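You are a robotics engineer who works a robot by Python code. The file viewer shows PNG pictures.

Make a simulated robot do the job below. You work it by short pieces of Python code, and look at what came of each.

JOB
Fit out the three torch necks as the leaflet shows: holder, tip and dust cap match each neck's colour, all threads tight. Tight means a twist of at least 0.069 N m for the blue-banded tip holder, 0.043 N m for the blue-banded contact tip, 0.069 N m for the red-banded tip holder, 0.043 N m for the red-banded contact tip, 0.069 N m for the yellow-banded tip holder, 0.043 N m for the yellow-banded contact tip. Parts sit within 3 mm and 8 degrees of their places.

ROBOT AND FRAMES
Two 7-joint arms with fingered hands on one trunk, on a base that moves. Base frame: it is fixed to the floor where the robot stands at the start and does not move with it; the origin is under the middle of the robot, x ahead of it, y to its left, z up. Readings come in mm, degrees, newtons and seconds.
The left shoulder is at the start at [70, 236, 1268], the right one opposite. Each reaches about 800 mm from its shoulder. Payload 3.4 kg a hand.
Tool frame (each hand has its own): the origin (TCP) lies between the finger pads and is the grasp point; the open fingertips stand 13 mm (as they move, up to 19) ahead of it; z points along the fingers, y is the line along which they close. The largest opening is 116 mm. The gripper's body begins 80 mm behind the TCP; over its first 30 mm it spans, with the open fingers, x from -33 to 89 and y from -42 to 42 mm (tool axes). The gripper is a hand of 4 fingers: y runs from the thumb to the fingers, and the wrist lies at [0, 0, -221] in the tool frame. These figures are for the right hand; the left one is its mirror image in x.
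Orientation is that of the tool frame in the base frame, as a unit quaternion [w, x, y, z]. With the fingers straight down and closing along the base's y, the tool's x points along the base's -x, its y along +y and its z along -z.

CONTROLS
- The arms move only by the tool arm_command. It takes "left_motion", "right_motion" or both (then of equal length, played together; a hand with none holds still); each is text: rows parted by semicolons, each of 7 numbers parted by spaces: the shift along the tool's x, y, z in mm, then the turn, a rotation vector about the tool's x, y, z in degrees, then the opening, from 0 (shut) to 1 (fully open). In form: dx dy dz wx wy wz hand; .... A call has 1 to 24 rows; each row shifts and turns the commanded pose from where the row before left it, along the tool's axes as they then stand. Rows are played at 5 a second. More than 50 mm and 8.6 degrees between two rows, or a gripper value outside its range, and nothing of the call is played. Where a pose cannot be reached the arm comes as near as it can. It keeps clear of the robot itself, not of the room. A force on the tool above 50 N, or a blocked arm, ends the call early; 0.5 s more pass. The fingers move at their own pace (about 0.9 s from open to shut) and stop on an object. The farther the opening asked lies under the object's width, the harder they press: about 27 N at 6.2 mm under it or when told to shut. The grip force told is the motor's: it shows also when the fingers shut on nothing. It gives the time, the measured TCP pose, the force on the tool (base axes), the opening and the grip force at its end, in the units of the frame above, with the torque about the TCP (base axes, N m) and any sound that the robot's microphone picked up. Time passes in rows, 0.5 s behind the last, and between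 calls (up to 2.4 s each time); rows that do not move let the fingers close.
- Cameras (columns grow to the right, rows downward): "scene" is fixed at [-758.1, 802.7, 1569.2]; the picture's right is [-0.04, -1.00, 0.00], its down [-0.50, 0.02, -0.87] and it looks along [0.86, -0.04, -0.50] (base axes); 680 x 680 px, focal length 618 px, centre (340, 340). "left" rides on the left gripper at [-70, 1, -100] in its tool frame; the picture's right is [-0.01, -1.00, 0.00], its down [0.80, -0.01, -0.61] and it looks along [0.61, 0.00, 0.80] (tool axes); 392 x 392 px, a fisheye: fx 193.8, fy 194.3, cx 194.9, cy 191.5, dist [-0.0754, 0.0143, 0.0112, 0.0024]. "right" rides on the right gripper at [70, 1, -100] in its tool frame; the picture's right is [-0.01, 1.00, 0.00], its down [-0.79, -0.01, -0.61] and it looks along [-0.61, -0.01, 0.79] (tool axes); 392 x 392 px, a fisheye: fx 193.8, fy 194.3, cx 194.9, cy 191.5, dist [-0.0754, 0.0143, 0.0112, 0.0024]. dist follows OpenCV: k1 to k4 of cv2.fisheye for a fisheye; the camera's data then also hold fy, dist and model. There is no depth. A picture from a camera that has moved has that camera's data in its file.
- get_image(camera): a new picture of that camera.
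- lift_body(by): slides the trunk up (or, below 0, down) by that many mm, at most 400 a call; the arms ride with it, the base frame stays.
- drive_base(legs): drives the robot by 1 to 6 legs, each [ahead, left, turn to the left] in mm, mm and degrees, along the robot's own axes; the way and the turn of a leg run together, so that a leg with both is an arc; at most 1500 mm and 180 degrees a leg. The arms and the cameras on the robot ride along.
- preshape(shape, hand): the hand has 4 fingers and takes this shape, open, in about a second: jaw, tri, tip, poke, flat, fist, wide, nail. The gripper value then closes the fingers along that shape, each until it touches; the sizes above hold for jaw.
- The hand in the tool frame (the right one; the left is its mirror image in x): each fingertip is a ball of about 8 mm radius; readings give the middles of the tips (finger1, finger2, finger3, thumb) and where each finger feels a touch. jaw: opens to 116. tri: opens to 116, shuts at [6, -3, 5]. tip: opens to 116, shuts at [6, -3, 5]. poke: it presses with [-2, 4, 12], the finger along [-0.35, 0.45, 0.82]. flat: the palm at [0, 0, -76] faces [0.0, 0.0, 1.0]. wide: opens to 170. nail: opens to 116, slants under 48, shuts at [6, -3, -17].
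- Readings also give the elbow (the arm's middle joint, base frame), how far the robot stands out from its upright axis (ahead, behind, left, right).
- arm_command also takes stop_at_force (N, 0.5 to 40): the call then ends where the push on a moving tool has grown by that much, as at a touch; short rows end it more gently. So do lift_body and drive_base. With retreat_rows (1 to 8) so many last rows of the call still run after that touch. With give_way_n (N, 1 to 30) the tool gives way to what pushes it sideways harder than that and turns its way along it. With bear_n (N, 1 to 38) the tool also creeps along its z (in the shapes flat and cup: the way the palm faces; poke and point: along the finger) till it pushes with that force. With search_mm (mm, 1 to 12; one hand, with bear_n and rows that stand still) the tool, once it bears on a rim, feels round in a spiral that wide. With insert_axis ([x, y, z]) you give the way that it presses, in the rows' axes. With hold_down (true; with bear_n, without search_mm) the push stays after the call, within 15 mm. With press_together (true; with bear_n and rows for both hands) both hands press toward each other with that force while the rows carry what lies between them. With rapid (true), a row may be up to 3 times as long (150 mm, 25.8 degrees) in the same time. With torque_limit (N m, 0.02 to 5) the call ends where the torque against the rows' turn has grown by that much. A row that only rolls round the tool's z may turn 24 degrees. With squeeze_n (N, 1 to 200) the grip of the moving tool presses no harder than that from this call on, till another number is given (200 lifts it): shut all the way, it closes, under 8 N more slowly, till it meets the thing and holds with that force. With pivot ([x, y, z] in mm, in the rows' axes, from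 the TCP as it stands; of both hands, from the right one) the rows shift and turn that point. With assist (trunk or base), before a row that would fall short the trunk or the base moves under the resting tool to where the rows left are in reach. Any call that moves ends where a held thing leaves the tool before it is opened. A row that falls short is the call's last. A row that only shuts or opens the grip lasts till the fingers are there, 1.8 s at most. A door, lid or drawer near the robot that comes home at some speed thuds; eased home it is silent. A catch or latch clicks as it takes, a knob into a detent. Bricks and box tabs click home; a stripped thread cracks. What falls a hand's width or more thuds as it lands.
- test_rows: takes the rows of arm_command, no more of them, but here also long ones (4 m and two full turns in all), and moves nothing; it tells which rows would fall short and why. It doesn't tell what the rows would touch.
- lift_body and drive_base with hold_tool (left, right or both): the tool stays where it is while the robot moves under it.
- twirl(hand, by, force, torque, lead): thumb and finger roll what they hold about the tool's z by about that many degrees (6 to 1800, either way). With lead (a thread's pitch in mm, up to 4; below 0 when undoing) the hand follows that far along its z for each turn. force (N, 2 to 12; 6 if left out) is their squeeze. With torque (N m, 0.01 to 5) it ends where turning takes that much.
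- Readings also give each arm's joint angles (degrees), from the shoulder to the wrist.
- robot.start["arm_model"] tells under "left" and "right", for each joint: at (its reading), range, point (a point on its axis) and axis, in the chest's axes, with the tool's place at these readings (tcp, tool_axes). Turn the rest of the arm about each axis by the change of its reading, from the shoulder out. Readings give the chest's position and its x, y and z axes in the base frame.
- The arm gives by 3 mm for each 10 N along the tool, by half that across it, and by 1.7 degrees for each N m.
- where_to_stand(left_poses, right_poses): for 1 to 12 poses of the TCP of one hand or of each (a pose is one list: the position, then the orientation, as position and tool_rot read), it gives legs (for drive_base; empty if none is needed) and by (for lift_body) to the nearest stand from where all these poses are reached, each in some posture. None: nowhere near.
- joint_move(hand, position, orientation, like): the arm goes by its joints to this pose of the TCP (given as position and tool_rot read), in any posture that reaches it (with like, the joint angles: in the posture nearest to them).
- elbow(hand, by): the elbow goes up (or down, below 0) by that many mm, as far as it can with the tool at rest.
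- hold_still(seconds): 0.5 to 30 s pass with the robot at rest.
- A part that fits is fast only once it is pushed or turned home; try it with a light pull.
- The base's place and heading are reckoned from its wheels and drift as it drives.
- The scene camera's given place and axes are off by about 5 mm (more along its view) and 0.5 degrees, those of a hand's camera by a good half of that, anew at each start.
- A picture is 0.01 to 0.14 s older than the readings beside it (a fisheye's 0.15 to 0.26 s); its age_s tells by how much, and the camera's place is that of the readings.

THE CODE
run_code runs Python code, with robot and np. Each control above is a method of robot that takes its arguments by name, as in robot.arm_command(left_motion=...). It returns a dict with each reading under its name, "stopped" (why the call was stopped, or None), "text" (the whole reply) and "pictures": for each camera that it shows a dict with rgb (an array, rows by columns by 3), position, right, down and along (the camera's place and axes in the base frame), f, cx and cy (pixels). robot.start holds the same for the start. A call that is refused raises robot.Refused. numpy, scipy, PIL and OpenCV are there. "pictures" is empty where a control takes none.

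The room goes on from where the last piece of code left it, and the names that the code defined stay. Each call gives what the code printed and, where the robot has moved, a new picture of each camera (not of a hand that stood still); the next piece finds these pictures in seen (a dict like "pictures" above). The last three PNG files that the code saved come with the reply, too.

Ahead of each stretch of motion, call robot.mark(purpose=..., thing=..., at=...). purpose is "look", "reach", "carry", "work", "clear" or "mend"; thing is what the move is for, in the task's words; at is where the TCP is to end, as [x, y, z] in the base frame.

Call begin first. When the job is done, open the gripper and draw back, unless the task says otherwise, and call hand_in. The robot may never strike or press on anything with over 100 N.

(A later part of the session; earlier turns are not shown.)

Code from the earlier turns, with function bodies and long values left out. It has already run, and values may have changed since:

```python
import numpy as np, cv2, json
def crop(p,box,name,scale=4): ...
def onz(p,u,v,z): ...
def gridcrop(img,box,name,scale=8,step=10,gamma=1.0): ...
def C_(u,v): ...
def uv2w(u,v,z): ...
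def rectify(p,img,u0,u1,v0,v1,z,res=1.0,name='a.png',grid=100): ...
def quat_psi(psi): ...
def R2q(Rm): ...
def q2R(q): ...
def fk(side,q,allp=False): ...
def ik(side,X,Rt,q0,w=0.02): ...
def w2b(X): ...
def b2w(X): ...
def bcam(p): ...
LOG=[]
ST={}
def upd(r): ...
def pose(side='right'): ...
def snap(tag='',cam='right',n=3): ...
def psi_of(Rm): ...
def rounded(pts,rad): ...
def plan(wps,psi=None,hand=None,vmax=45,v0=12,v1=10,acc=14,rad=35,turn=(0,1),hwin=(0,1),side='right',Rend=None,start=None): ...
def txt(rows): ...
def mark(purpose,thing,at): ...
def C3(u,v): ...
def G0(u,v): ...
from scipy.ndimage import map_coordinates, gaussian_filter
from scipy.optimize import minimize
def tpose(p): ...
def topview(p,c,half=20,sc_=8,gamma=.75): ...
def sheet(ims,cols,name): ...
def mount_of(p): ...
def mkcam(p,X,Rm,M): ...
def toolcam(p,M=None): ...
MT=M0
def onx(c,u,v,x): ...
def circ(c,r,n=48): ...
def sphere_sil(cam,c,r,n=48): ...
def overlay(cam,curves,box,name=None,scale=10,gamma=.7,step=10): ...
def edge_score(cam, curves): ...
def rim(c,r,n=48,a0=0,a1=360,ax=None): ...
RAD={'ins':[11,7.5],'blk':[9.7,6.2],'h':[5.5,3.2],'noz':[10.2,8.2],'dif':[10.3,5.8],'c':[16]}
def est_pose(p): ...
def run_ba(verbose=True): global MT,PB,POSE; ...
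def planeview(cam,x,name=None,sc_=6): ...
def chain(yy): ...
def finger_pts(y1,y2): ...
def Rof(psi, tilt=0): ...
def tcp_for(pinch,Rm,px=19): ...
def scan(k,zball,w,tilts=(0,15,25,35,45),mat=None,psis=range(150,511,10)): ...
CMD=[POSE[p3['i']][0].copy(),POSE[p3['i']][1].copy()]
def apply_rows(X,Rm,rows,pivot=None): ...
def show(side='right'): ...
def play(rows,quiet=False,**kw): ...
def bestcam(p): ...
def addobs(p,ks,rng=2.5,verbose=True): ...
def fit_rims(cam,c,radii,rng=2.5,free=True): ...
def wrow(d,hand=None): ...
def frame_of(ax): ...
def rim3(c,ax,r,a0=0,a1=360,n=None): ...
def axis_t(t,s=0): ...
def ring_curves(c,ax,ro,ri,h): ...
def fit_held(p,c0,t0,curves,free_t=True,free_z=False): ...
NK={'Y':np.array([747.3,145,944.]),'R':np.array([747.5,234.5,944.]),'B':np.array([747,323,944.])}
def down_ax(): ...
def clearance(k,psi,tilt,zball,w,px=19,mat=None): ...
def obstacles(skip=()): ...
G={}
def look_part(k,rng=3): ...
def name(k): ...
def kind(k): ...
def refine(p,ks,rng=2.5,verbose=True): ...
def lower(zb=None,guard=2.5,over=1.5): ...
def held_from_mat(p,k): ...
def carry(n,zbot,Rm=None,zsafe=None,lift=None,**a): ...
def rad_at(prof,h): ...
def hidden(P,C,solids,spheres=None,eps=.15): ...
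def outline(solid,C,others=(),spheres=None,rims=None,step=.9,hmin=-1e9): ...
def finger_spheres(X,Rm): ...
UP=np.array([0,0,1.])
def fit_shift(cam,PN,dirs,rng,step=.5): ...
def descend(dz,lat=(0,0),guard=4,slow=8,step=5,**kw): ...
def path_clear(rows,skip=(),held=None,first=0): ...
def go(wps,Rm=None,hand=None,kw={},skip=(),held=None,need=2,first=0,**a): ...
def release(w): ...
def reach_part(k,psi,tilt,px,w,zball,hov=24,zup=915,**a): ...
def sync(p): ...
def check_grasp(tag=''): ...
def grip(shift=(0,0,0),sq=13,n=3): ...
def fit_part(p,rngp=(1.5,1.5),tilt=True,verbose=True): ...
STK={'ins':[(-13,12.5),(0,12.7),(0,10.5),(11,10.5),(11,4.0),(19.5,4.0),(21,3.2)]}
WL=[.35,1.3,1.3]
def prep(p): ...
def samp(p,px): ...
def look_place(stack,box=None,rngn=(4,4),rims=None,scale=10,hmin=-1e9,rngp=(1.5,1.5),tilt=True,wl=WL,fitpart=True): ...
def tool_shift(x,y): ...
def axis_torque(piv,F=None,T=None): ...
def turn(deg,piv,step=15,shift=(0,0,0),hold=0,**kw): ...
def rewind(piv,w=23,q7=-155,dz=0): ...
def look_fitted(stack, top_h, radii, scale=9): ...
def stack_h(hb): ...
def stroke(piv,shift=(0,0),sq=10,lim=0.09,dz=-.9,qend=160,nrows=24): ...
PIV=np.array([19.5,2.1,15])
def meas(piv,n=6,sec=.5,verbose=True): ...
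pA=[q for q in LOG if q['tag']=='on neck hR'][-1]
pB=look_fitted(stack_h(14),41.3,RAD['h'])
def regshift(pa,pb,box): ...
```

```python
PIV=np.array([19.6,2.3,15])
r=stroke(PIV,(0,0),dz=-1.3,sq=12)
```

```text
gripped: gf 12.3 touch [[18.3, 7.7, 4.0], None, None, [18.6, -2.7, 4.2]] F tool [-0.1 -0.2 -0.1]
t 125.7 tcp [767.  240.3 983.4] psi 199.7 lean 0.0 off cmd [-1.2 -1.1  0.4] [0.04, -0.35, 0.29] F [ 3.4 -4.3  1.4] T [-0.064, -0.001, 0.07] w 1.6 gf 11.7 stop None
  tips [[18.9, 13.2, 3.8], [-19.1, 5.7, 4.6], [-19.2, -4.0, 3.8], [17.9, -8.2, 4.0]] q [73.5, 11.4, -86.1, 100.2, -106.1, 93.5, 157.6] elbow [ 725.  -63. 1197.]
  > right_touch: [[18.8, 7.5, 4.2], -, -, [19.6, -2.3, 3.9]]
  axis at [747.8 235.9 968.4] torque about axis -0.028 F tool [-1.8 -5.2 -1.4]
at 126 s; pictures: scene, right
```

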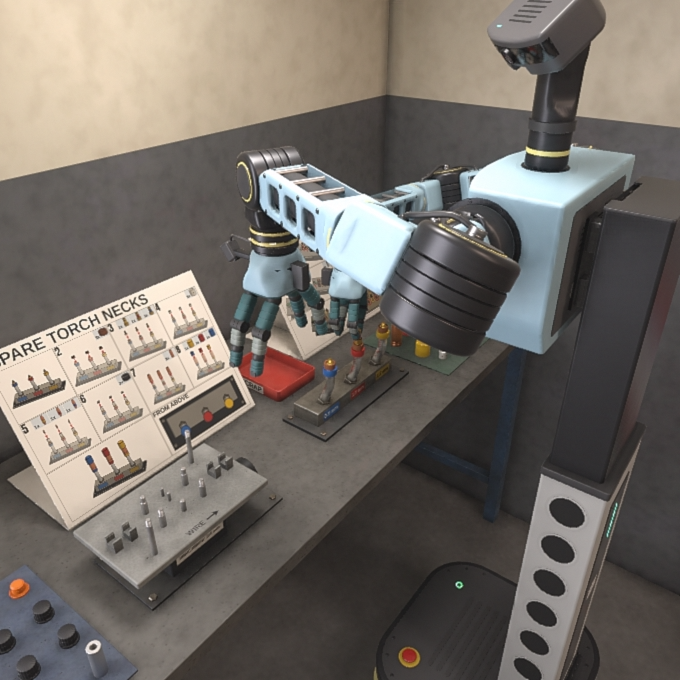

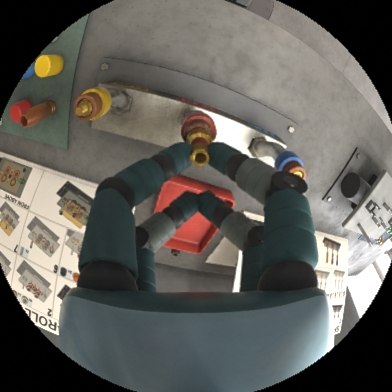

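```python
rewind(PIV,dz=0)
pC=look_fitted(stack_h(12),39.3,RAD['h'])
def sink(pa,pb):
    a=regshift(pa,pb,(181,113,216,126))[0];b=regshift(pa,pb,(190,147,210,167))[0];c=regshift(pa,pb,(187,131,212,145))[0]
    print('collar',a,'top',b,'shoulder',c,'sank %.1f / %.1f mm'%((a[1]*1.25-b[1])/.8,(a[1]*1.12-c[1])/.58))
sink(pB,pC)
sheet([overlay(q,[],(172,102,224,172),None,9,.7) for q in(pA,pB,pC)],3,'b.png')
```

```text
t 131.9 tcp [764.  225.1 982. ] psi 152.5 lean -0.0 off cmd [-1.1 -0.7 -1.1] [0.1, -0.19, 0.44] F [-0.4  0.2  1.1] T [0.02, -0.009, 0.02] w 22.6 gf 0.0 stop None
  tips [[19.0, 19.2, 4.9], [-18.4, 19.5, 4.1], [-19.5, -18.6, 3.9], [19.3, -18.7, 4.9]] q [87.8, 14.1, -99.6, 103.8, -94.6, 80.8, -152.5] elbow [ 734.  -76. 1254.]
top in tool [17.69, 2.23, -1.18] [5.29, 3.2] 5.6 collar shift [2.39, -0.23, -0.0] -> top height over collar 43.7
collar [-0.4, 1.95] top [-0.99, 2.94] shoulder [-1.13, 2.45] sank -0.6 / -0.5 mm
at 132 s; pictures: scene, right, a.png, b.png
```

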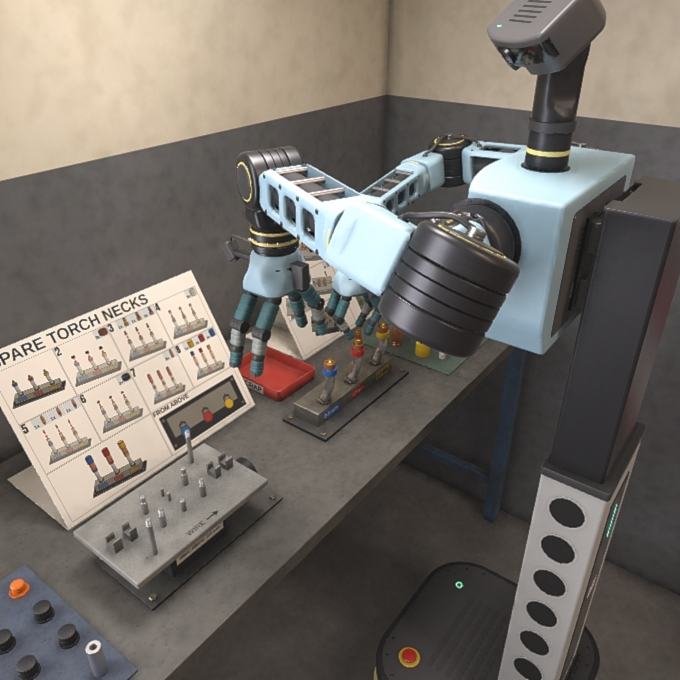

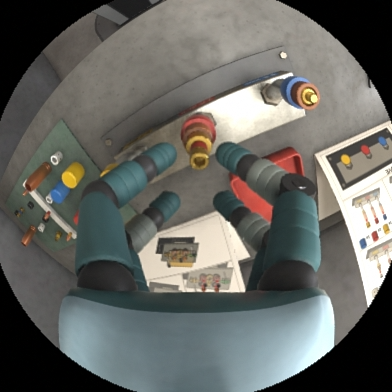

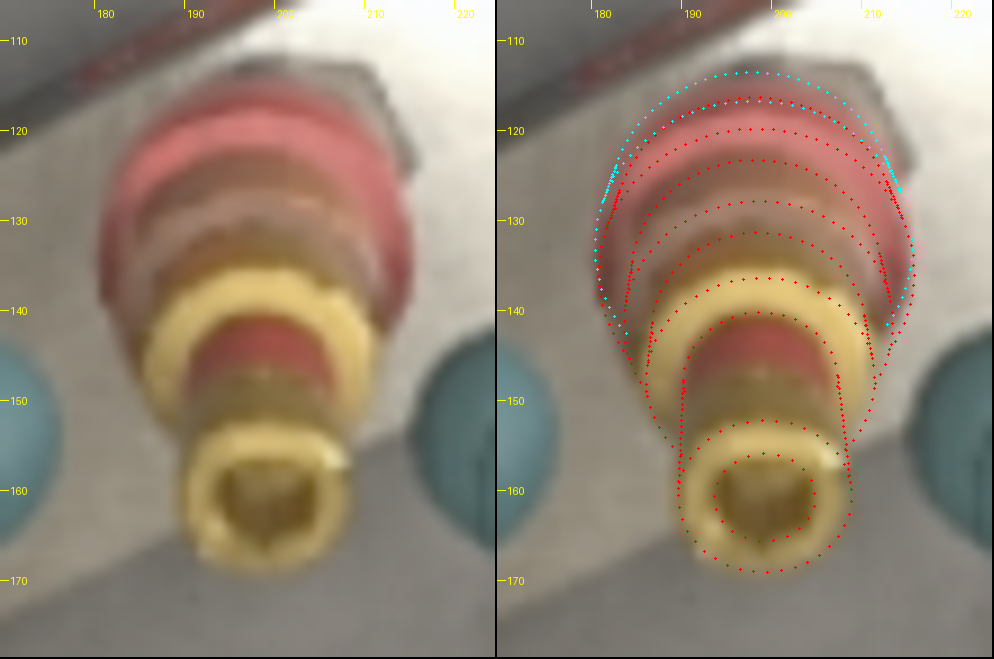

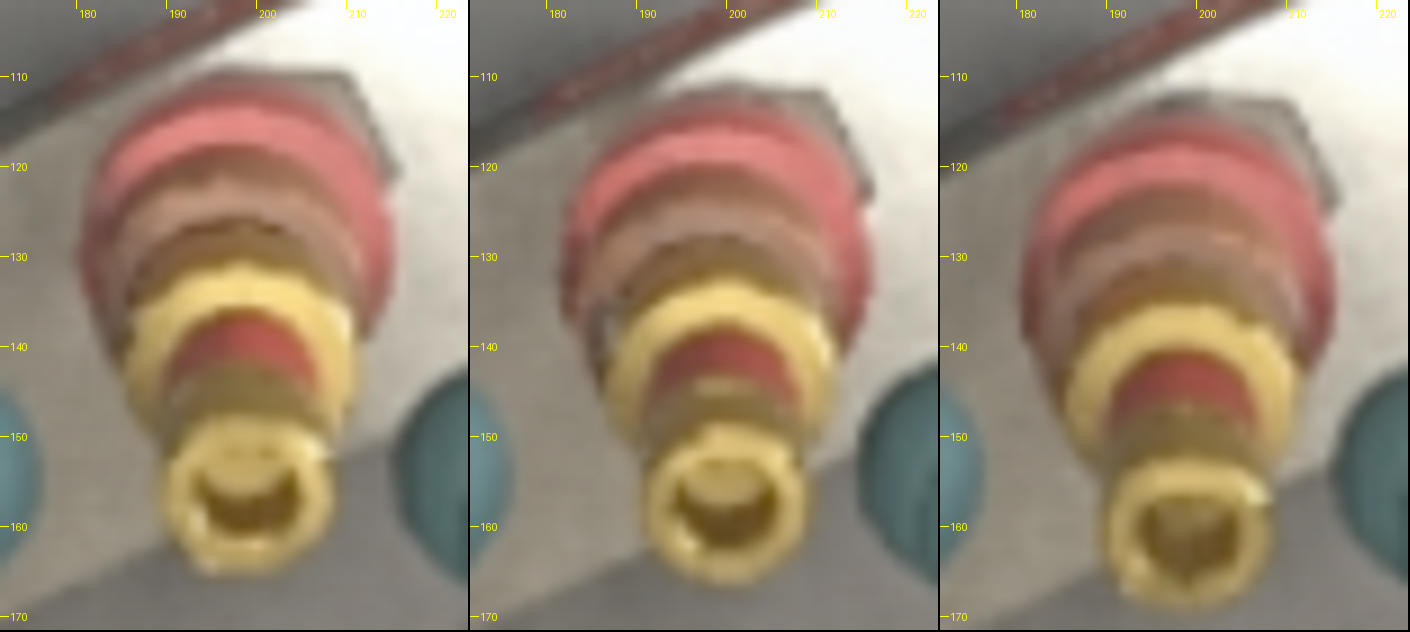

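```python
sA=snap('scene before stroke4','scene',8)
gridcrop(sA,(320,310,395,385),'b.png',12,gamma=.7)
s=tool_shift(-1.2,0)
play([wrow(s)]+[wrow([0,0,0],0)]*4,squeeze_n=18)
PIV=np.array([19.2,2.2,15])
r=turn(72,PIV,step=6,torque_limit=0.10)
```

```text
t 134.1 tcp [765.  225.  981.3] psi 152.3 lean 0.1 off cmd [-1.2 -0.3 -1.8] [0.02, -0.28, 0.32] F [ 0.7  0.6 -0.1] T [0.005, -0.022, -0.03] w 5.3 gf 18.2 stop None
  tips [[19.1, 12.1, 3.6], [-18.6, 5.1, 4.1], [-18.6, -5.2, 3.0], [18.3, -8.1, 3.3]] q [87.7, 14.1, -99.6, 103.6, -94.7, 80.8, -152.6] elbow [ 734.  -76. 1254.]
  > right_mean force: [0.36, 0.01, 0.02]
  > right_touch: [[19.0, 6.6, 3.9], -, -, [18.7, -4.7, 3.0]]
t 137.0 tcp [744.1 217.5 982.5] psi 80.5 lean 0.1 off cmd [-0.7 -0.2 -0.7] [0.1, -0.41, 0.45] F [-3.3 -3.   0.2] T [-0.072, -0.007, 0.05] w 5.2 gf 17.8 stop None
  tips [[19.1, 12.1, 3.6], [-18.6, 5.1, 4.1], [-18.6, -5.2, 3.0], [17.9, -8.8, 3.8]] q [85.5, 16.3, -98.1, 109.1, -97.4, 82.7, -77.1] elbow [ 731.  -87. 1248.]
  > right_touch: [[17.3, 6.7, 3.7], -, -, [17.7, -4.3, 4.3]]
  axis at [749.5 236.  967.5] part bottom z 957.2 torque about axis 0.004 F tool [-3.5 -2.8 -0.2]
at 137 s; pictures: scene, right, b.png
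```

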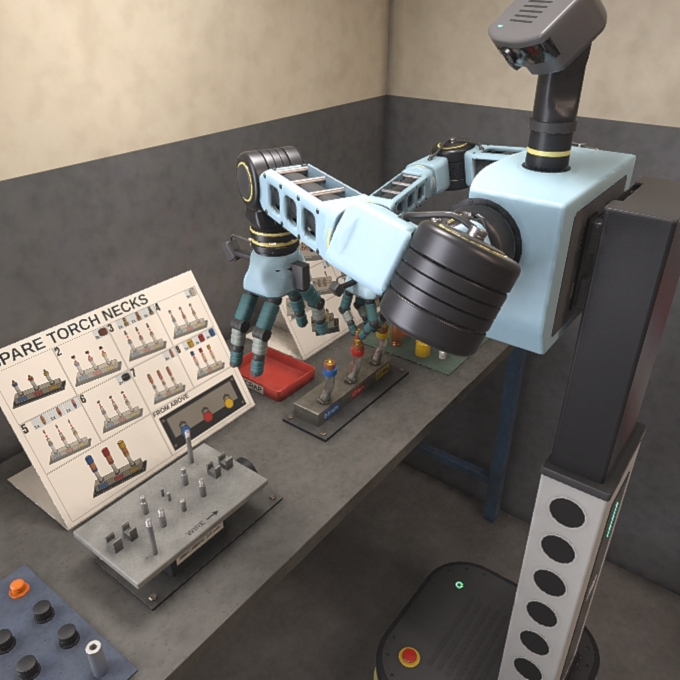

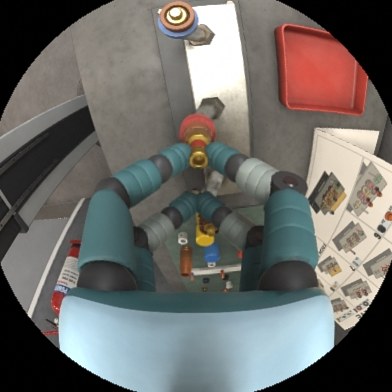

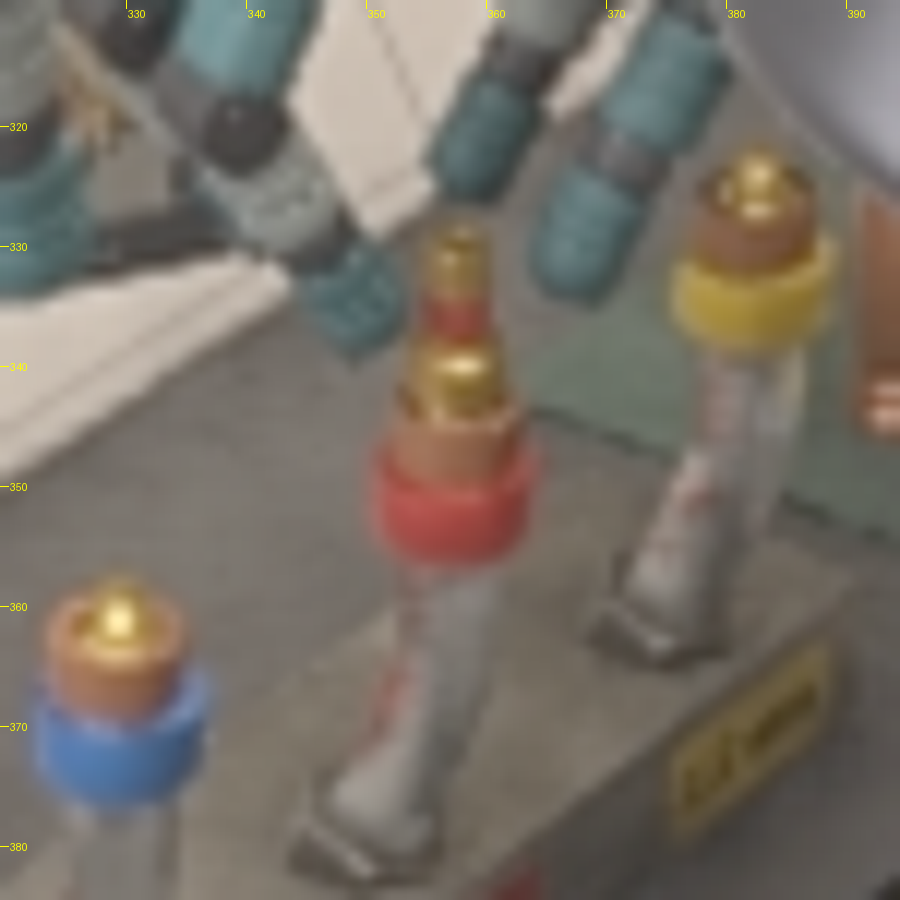

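```python
cam=dict(sA);prep(cam);cam['wl']=WL;C=cam['position']
base={}
for n in 'YRB':
    nk=(NK[n]-[3,-2,2],UP,[(-12,12.6),(0,13.1),(0,10.4),(11,10.4),(11,4)],0)
    Q=outline(nk,C,step=.6);keep=Q[0][:,2]<nk[0][2]+10;Q=(Q[0][keep],Q[1][keep])
    d,s=fit_shift(cam,Q,[cam['right'],cam['down']],(4,4));base[n]=nk[0]+d;print(n,d,s)
ims=[overlay(cam,[],(345,322,371,360),None,20,.7)]
for hb in(11,15): ims.append(overlay(cam,[outline((base['R'],UP,stack_h(hb),3.1),C,step=.8)[0]],(345,322,371,360),None,20,.7))
sheet(ims,3,'a.png')
for hb in np.arange(9,18,1.):
    Q=outline((base['R'],UP,stack_h(hb),3.1),C,step=.6);k_=Q[0][:,2]>base['R'][2]+hb+5;cam['wl']=[1,.6,.6];print(hb,round(edge_score(cam,[(Q[0][k_],Q[1][k_])]),2),end='; ')
```

```text
Y [ 0.1 -0.   0.2] 5.390206458738578
R [-1.4 -0.9 -0.2] 5.5494039183942325
B [-2.7 -2.1  0.1] 5.804881759553831
9.0 4.65; 10.0 4.58; 11.0 4.38; 12.0 4.24; 13.0 4.36; 14.0 4.39; 15.0 4.27; 16.0 4.14; 17.0 4.02;
at 137 s; pictures: a.png
```

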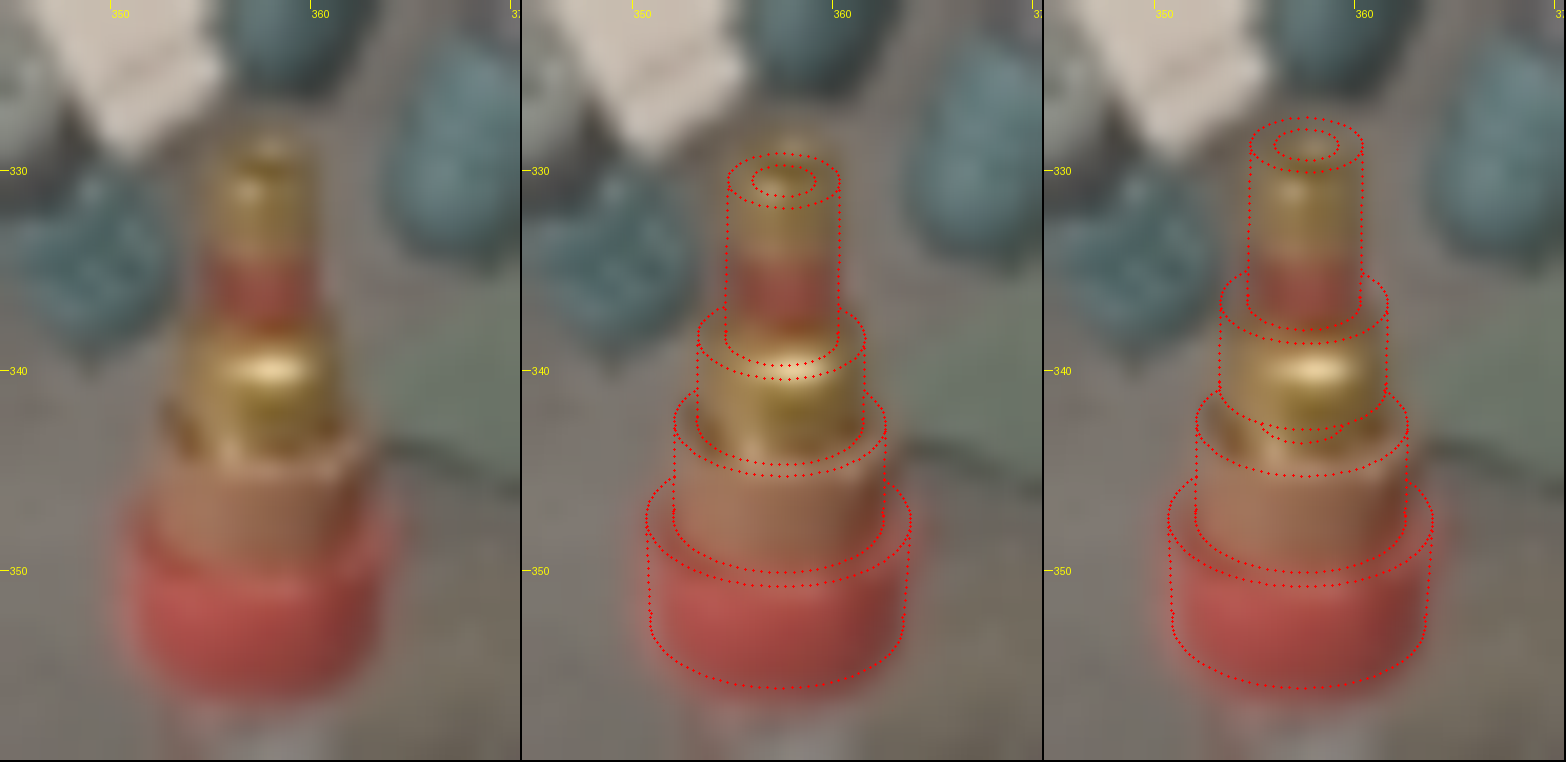

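```python
def turn_on(piv,lim=.1,dz=-.7,qend=160,step=12.9,**kw):
    deg=qend-ST['right_joint angles'][6];n=int(min(24,np.ceil(deg/step)))
    r=play([np.r_[0,0,-dz/n,0,0,deg/n,0]]*n,pivot=[float(x) for x in piv],torque_limit=lim,**({'rapid':True} if deg/n>8.55 else {}),**kw);X,Rm=pose()
    print('  axis at',X+Rm@piv,'torque about axis %.3f'%axis_torque(piv),'F tool',Rm.T@w2b(ST['right_force']));return r
r=turn_on(PIV,dz=-.6,squeeze_n=15)
if not r['stopped']:
    rewind(PIV)
    sB=snap('scene after stroke4','scene',8)
    print('top',regshift(sA,sB,(355,327,361,339)),'collar',regshift(sA,sB,(350,348,364,358)))
    pD=look_fitted(stack_h(12),39.3,RAD['h'])
    sheet([overlay(q,[],(345,322,371,360),None,16,.7) for q in(sA,sB)],2,'b.png')
```

```text
t 141.4 tcp [767.8 242.  981.9] psi 203.6 lean -0.2 off cmd [-1.   0.4 -0.5] [-0.01, -0.1, 0.64] F [-1.6  0.2 -0.3] T [0.025, -0.031, -0.05] w 3.8 gf 12.6 stop None
  tips [[19.1, 12.1, 3.6], [-18.6, 5.1, 4.1], [-18.9, -4.6, 4.0], [18.4, -8.9, 4.3]] q [74.5, 11.4, -87.0, 100.0, -105.0, 92.5, 154.0] elbow [ 724.  -61. 1202.]
  > right_touch: [[17.9, 6.9, 3.9], -, -, [19.8, -3.3, 4.1]]
  axis at [749.3 236.3 967. ] torque about axis -0.037 F tool [1.4 0.9 0.3]
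t 146.8 tcp [765.2 225.5 981.9] psi 152.2 lean 0.1 off cmd [-1.   0.3 -0.6] [-0.07, -0.21, 0.31] F [-0.6 -0.   0.2] T [-0.028, 0.003, -0.01] w 25.1 gf 0.1 stop None
  tips [[18.7, 20.6, 4.8], [-19.2, 18.6, 3.9], [-19.4, -18.4, 4.1], [19.1, -20.3, 4.2]] q [87.8, 14.1, -99.5, 103.4, -94.4, 81.0, -152.7] elbow [ 733.  -74. 1253.]
top ([-0.05, 0.09], np.float64(64.8)) collar ([-0.02, -0.02], np.float64(1.4))
top in tool [20.44, 1.92, -2.56] [5.25, 3.37] 5.8 collar shift [1.75, -0.06, -0.0] -> top height over collar 42.7
at 147 s; pictures: scene, right, a.png, b.png
```

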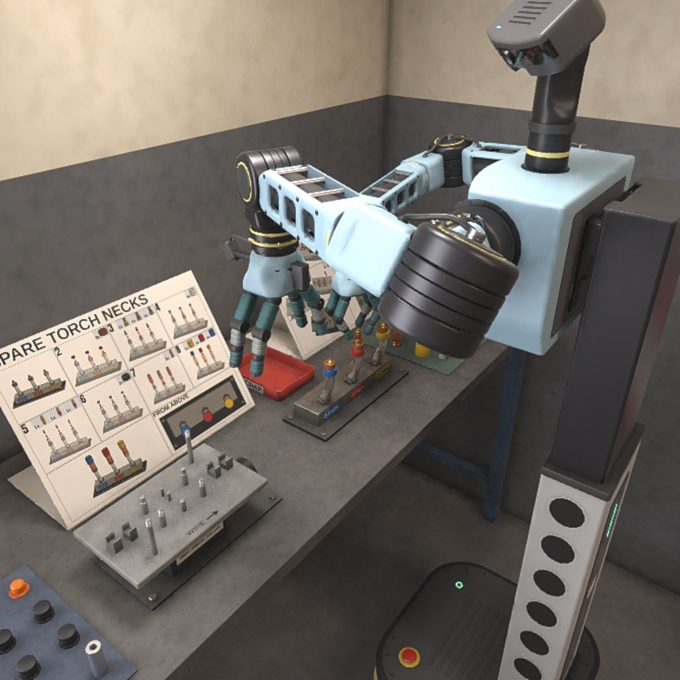

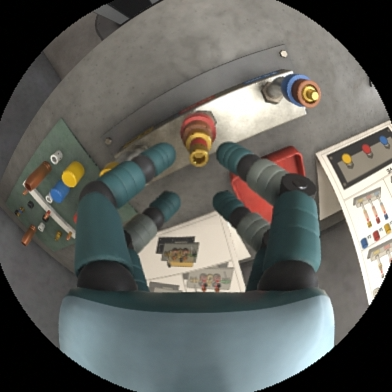

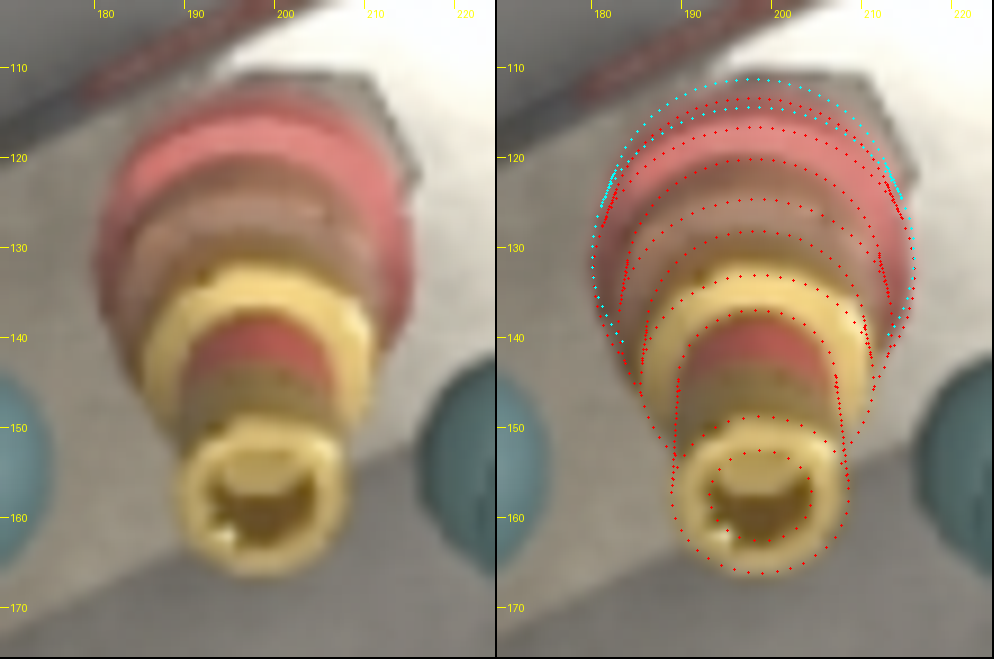

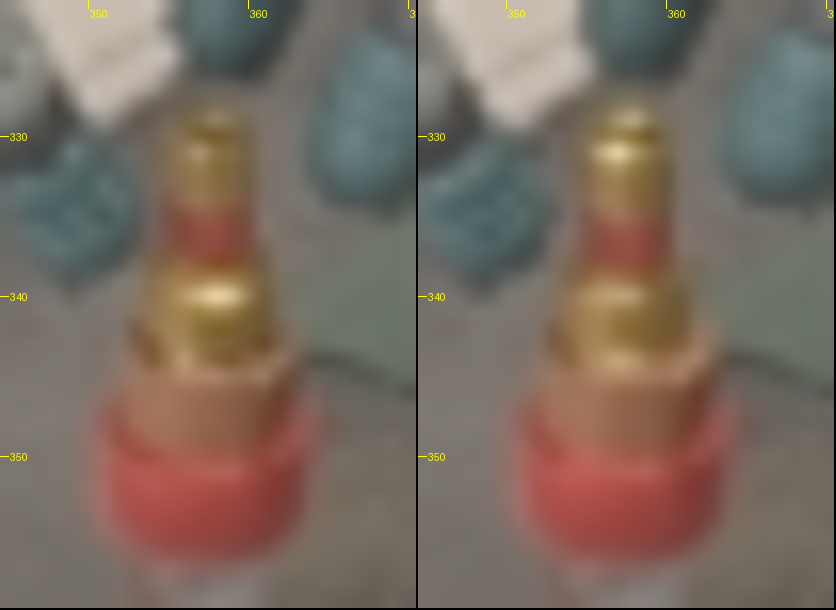

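```python
PIV=np.array([19.4,2.0,15])
r=stroke(PIV,(1.0,0),dz=-.9,sq=16,lim=.10)
```

```text
gripped: gf 16.2 touch [[19.3, 6.4, 3.8], None, None, [19.7, -3.7, 3.9]] F tool [-0.5 -0.9  0.1]
t 154.5 tcp [770.5 241.7 982.7] psi 199.8 lean 0.3 off cmd [2.4 0.6 1.2] [-0.05, -0.68, 0.48] F [ 4.8 -0.7 -0.5] T [-0.004, -0.12, 0.05] w 1.4 gf 15.8 stop None
  tips [[19.7, 11.1, 4.7], [-19.0, 5.6, 3.9], [-19.2, -4.1, 3.7], [19.4, -8.2, 4.8]] q [73.9, 11.3, -86.8, 100.2, -106.1, 92.8, 157.9] elbow [ 724.  -58. 1200.]
  > right_touch: [[20.0, 7.5, 4.2], -, -, [20.2, -3.6, 4.0]]
  axis at [751.7 237.  967.6] torque about axis 0.014 F tool [-4.3 -2.3  0.5]
at 155 s; pictures: scene, right
```

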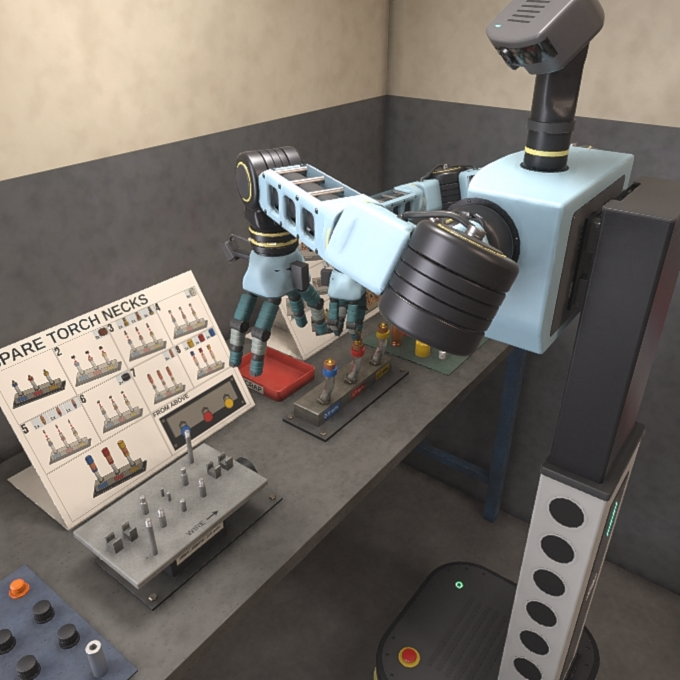

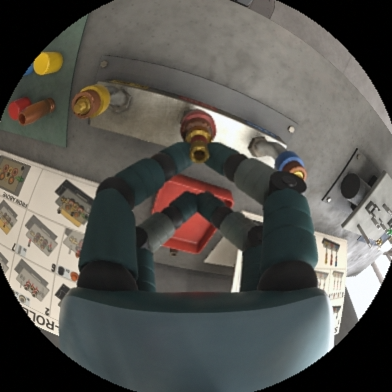

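```python
rewind(PIV)
sC=snap('scene after stroke5','scene',8)
def band_v(q,box=(355,331,361,341)):
    prep(q);a=q['fimg'][1];U,V=np.meshgrid(np.arange(box[0]+1,box[2]-1,.25),np.arange(box[1],box[3],.1))
    w=map_coordinates(a,[V,U],order=3,prefilter=False).mean(1);w=np.maximum(w-(w.max()+w.min())/2,0);return (w*V[:,0]).sum()/w.sum()
print([round(band_v(q),2) for q in(sA,sB,sC)])
pE=look_fitted(stack_h(11),38.3,RAD['h'])
sheet([overlay(q,[],(345,322,371,360),None,16,.7) for q in(sA,sB,sC)],3,'b.png')
```

```text
t 161.4 tcp [765.7 225.9 982.8] psi 152.7 lean -0.1 off cmd [0.3 0.1 1.2] [-0.08, -0.05, 0.46] F [-0.5  0.4  0.3] T [-0.009, -0.02, 0.01] w 22.9 gf 0.0 stop None
  tips [[18.7, 20.3, 5.4], [-18.6, 18.7, 5.0], [-18.7, -18.6, 5.1], [18.6, -19.6, 5.0]] q [87.8, 14.0, -99.7, 103.3, -94.4, 80.7, -153.1] elbow [ 731.  -73. 1255.]
[np.float64(336.36), np.float64(336.83), np.float64(337.26)]
top in tool [19.44, 1.24, -0.17] [5.14, 3.29] 5.6 collar shift [1.89, -0.05, 0.0] -> top height over collar 42.0
at 161 s; pictures: scene, right, a.png, b.png
```

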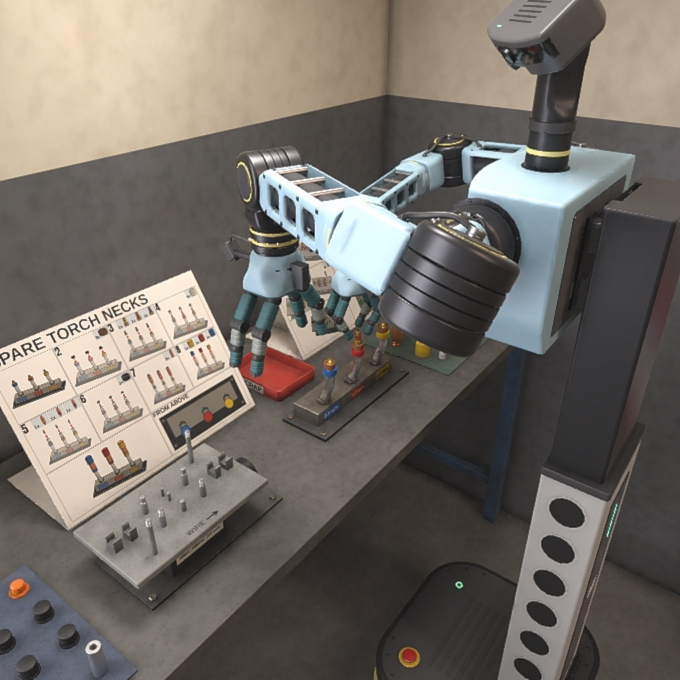

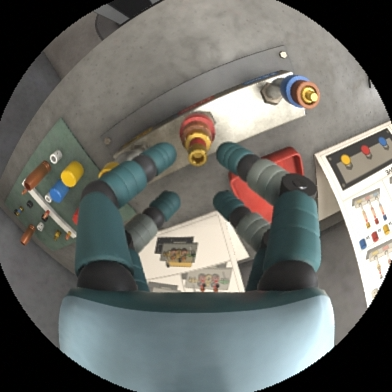

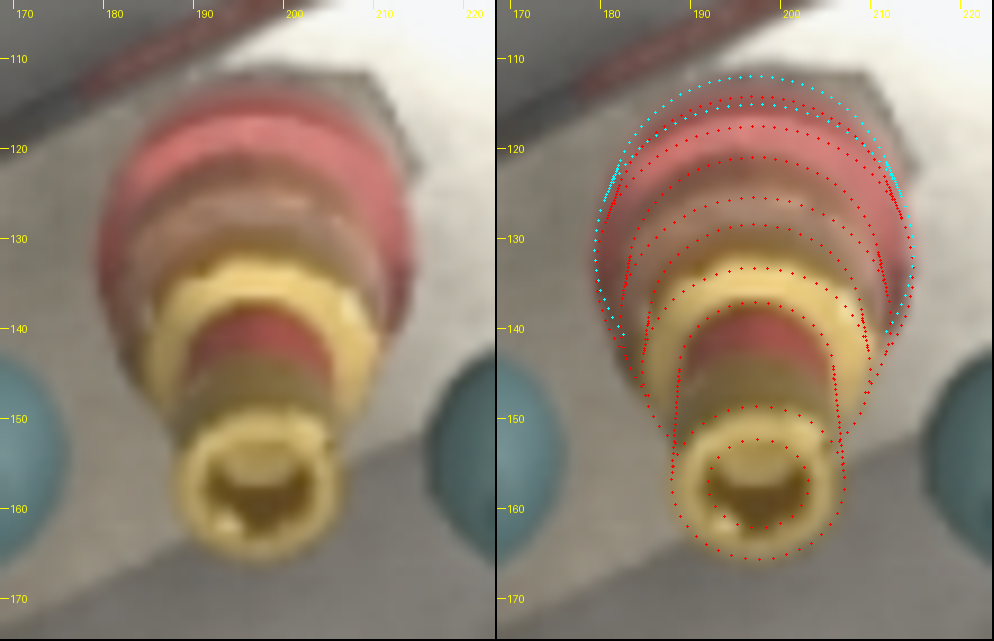

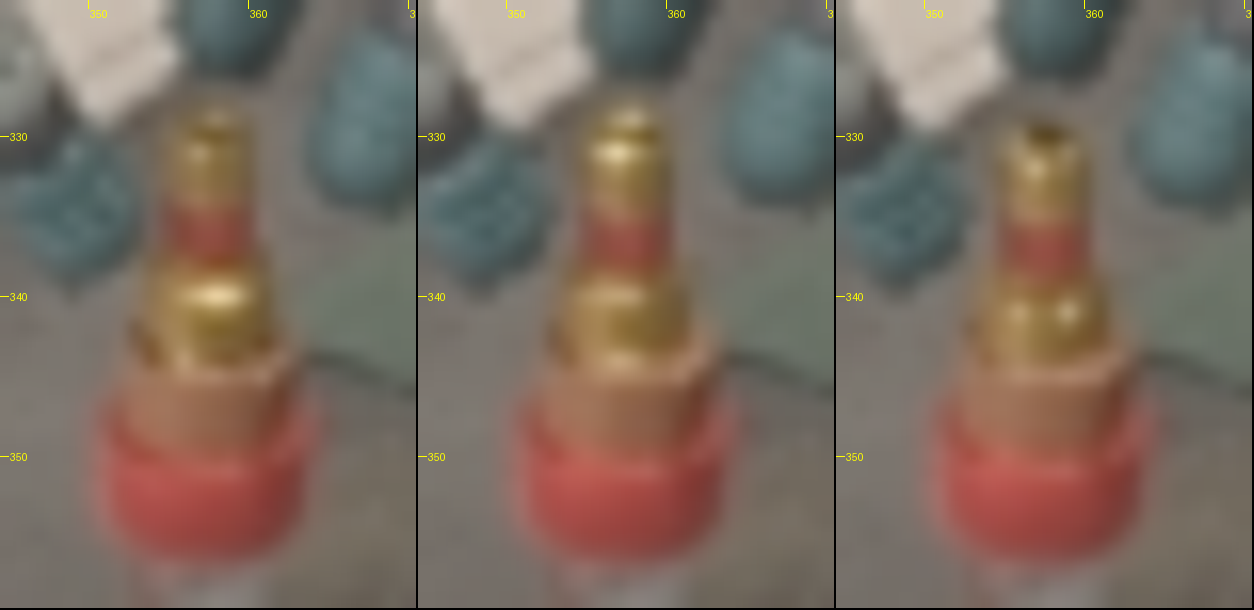

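```python
PIV=np.array([19.3,1.8,15])
r=stroke(PIV,(0,-.6),dz=-.5,sq=16,lim=.10,qend=45)
```

```text
gripped: gf 16.0 touch [[19.5, 7.1, 4.8], None, None, [19.3, -3.7, 4.7]] F tool [-0.  -0.9  0. ]
t 168.7 tcp [728.6 252.9 983.2] psi 314.7 lean -0.1 off cmd [-8.   2.   2.1] [0.02, -0.26, 0.24] F [-17.    5.3   4.1] T [-0.022, -0.083, -0.11] w 0.4 gf 15.8 stop None
  tips [[19.7, 7.2, 3.5], [-18.8, 5.1, 2.9], [-19.3, -5.1, 3.5], [17.0, 2.8, 0.4]] q [79.8, 9.8, -93.4, 105.0, -100.9, 87.6, 50.7] elbow [ 729.  -56. 1224.]
  > right_touch: [-, -, -, [19.5, 1.3, 0.6]]
  axis at [740.9 237.9 968.2] torque about axis 0.080 F tool [-15.7   8.3  -4.1]
at 169 s; pictures: scene, right, left
```

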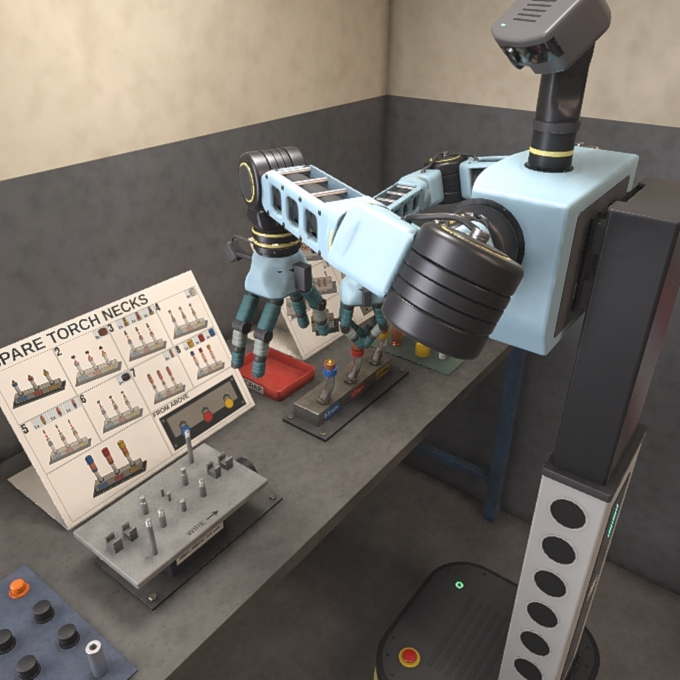

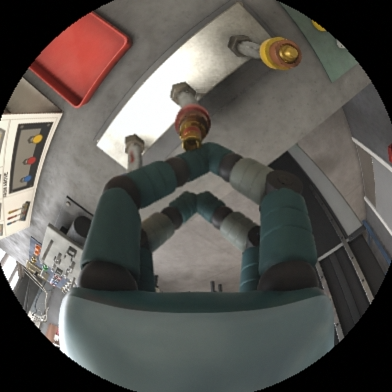

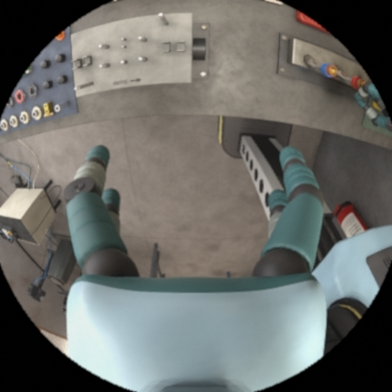

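```python
mark('mend',name('hR'),CMD[0])
d=np.array([-17,5.3,0])/17.8*9
play([wrow(d*.5),wrow(d*.5),wrow([0,0,0],23/116)])
sD=snap('scene after stroke6','scene',8);print(band_v(sD))
p=snap('after pop');crop(p,(140,80,260,200),'a.png',7)
sheet([overlay(q,[],(345,322,371,360),None,16,.7) for q in(sB,sC,sD)],3,'b.png')
```

```text
(cmd was [728.  253.6 981.1] )
t 169.3 tcp [727.5 254.2 983.3] psi 314.2 lean -0.0 off cmd [0. 0. 0.] [0.18, -0.27, -0.22] F [-9.7  2.6  2.5] T [-0.068, -0.043, -0.11] w 1.0 gf 16.0 stop stopped in row 2 (right hand): the held thing left the tool; the commanded pose is now the measured one
  tips [[19.7, 7.2, 3.5], [-18.8, 5.1, 2.9], [-19.3, -5.1, 3.5], [16.6, 1.5, -0.7]] q [79.9, 9.6, -93.4, 105.4, -101.1, 87.8, 51.8] elbow [ 733.  -52. 1223.]
  > stopped in row 2 (right hand): the held thing left the tool; the commanded pose is now the measured one
335.90886124930415
at 169 s; pictures: scene, a.png, b.png
```

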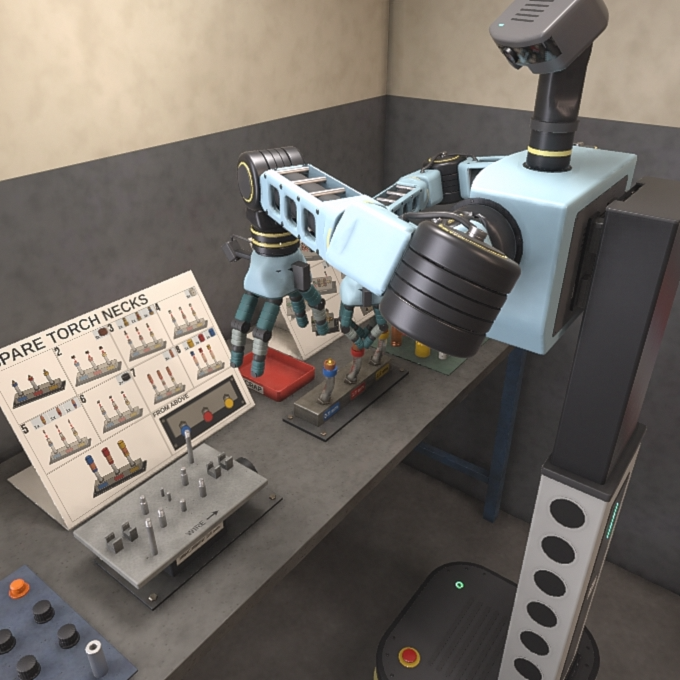

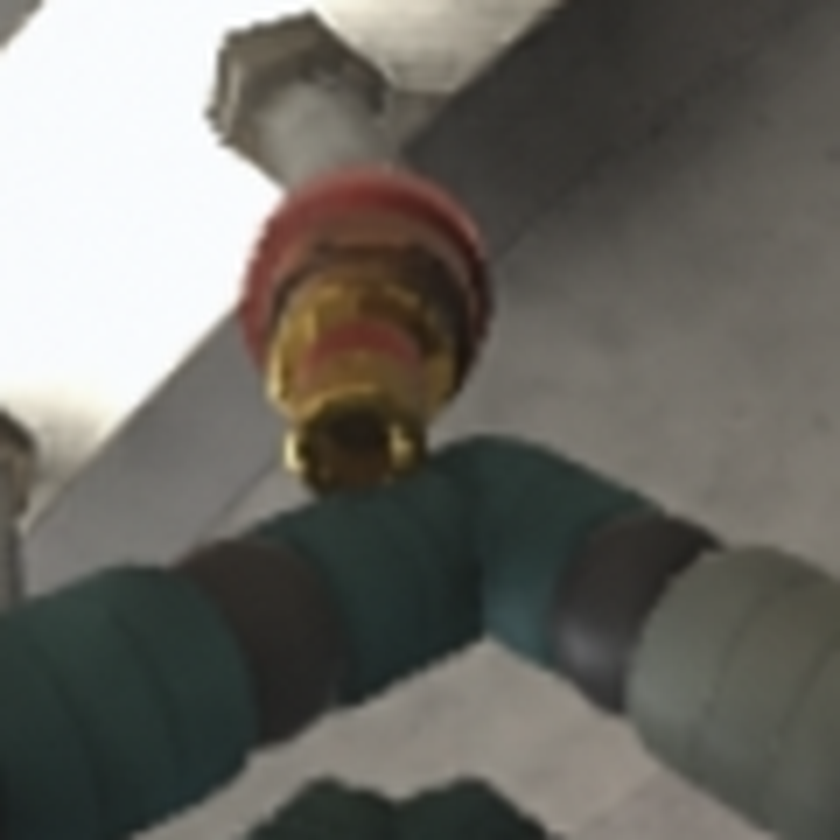

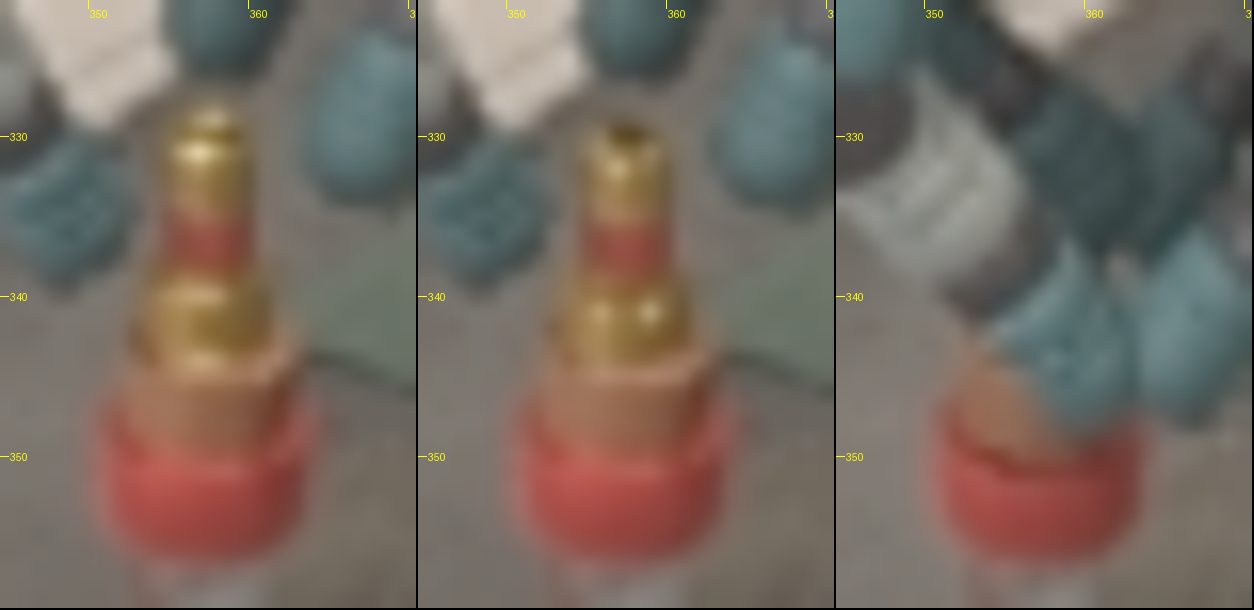

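```python
X,Rm=est_pose(p);cam=mkcam(p,X,Rm,MT);c=onz(cam,190.7,144,945+38);print('holder top in tool',Rm.T@(c-X))
play([wrow([0,0,0],24/116)])
p=snap('opened');X,Rm=est_pose(p);cam=mkcam(p,X,Rm,MT)
c0=np.array([*c[:2],945+38.]);c,rr,s=fit_rims(cam,c0,RAD['h'],rng=5);ct=Rm.T@(c-X);print(ct,rr,s)
overlay(cam,[circ(c,5.35),circ(c,3.15)],(140,80,260,200),'a.png',7)
```

```text
holder top in tool [27.1 -2.5  1.3]
t 171.8 tcp [727.9 254.8 984.7] psi 313.5 lean -0.1 off cmd [0.3 0.5 1.4] [0.1, -0.35, -0.91] F [ 0.2  0.1 -0.1] T [-0.041, 0.018, -0.01] w 24.2 gf 0.0 stop None
  tips [[19.4, 20.4, 5.1], [-19.3, 20.5, 5.1], [-19.1, -20.0, 4.3], [19.2, -21.8, 5.3]] q [79.8, 9.2, -93.4, 105.6, -101.1, 88.0, 53.0] elbow [ 733.  -52. 1227.]
  > right_mean force: [-0.9, -1.13, 0.76]
[27.4 -2.3  2.3] [5.5 3.1] 5.100157195495886
at 172 s; pictures: scene, right, a.png
```

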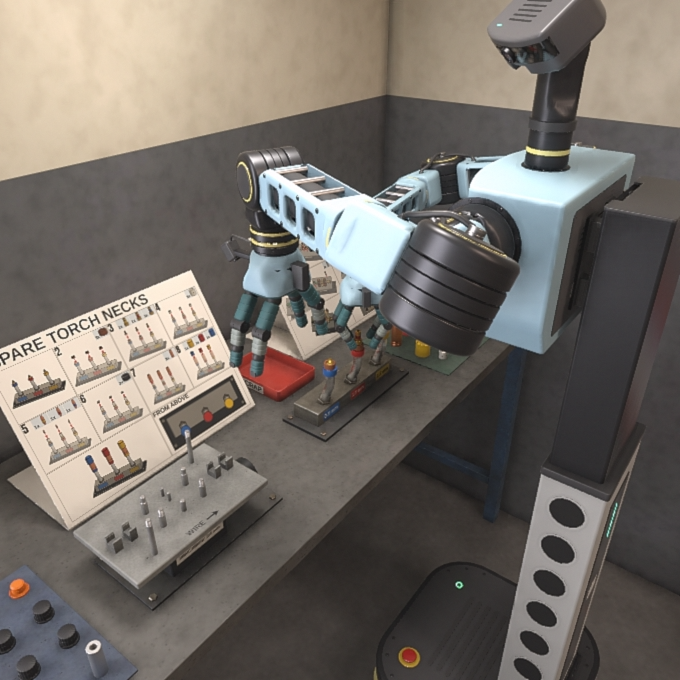

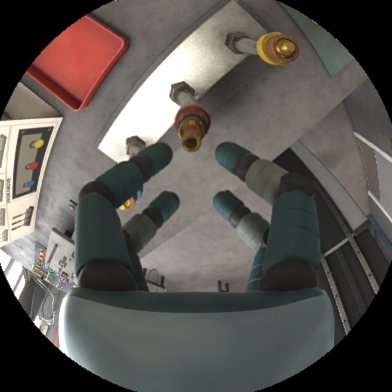

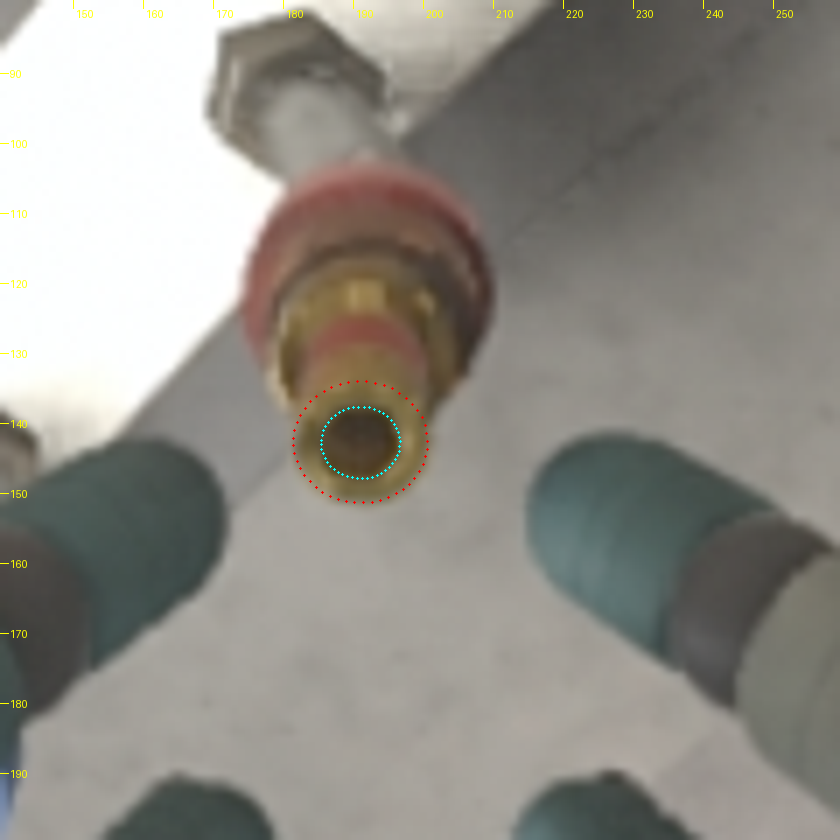

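```python
sync(p);d=tool_shift(8.8,-4.0)+[0,0,-2]
play([wrow(d*.4),wrow(d*.4),wrow(d*.2)])
pF=look_fitted(stack_h(10.5),37.8,RAD['h'])
sD=snap('scene after stroke6','scene',8);print(band_v(sD))
sheet([overlay(q,[],(345,322,371,360),None,16,.7) for q in(sB,sC,sD)],3,'b.png')
```

```text
t 172.7 tcp [739.8 250.4 981.2] psi 314.7 lean 0.0 off cmd [ 3.5 -1.4 -1.4] [0.03, -0.1, 0.24] F [ 0.2 -0.4 -0.3] T [-0.03, -0.011, 0.03] w 23.7 gf 0.0 stop None
  tips [[19.4, 20.4, 5.1], [-19.3, 20.5, 5.1], [-19.1, -20.0, 4.3], [19.3, -19.1, 5.0]] q [79.8, 10.1, -93.5, 103.8, -101.0, 87.5, 49.3] elbow [ 732.  -55. 1224.]
top in tool [16.34, 3.77, -1.25] [5.52, 3.01] 5.6 collar shift [1.43, -0.16, -0.0] -> top height over collar 40.4
337.32368084008044
at 173 s; pictures: scene, right, a.png, b.png
```

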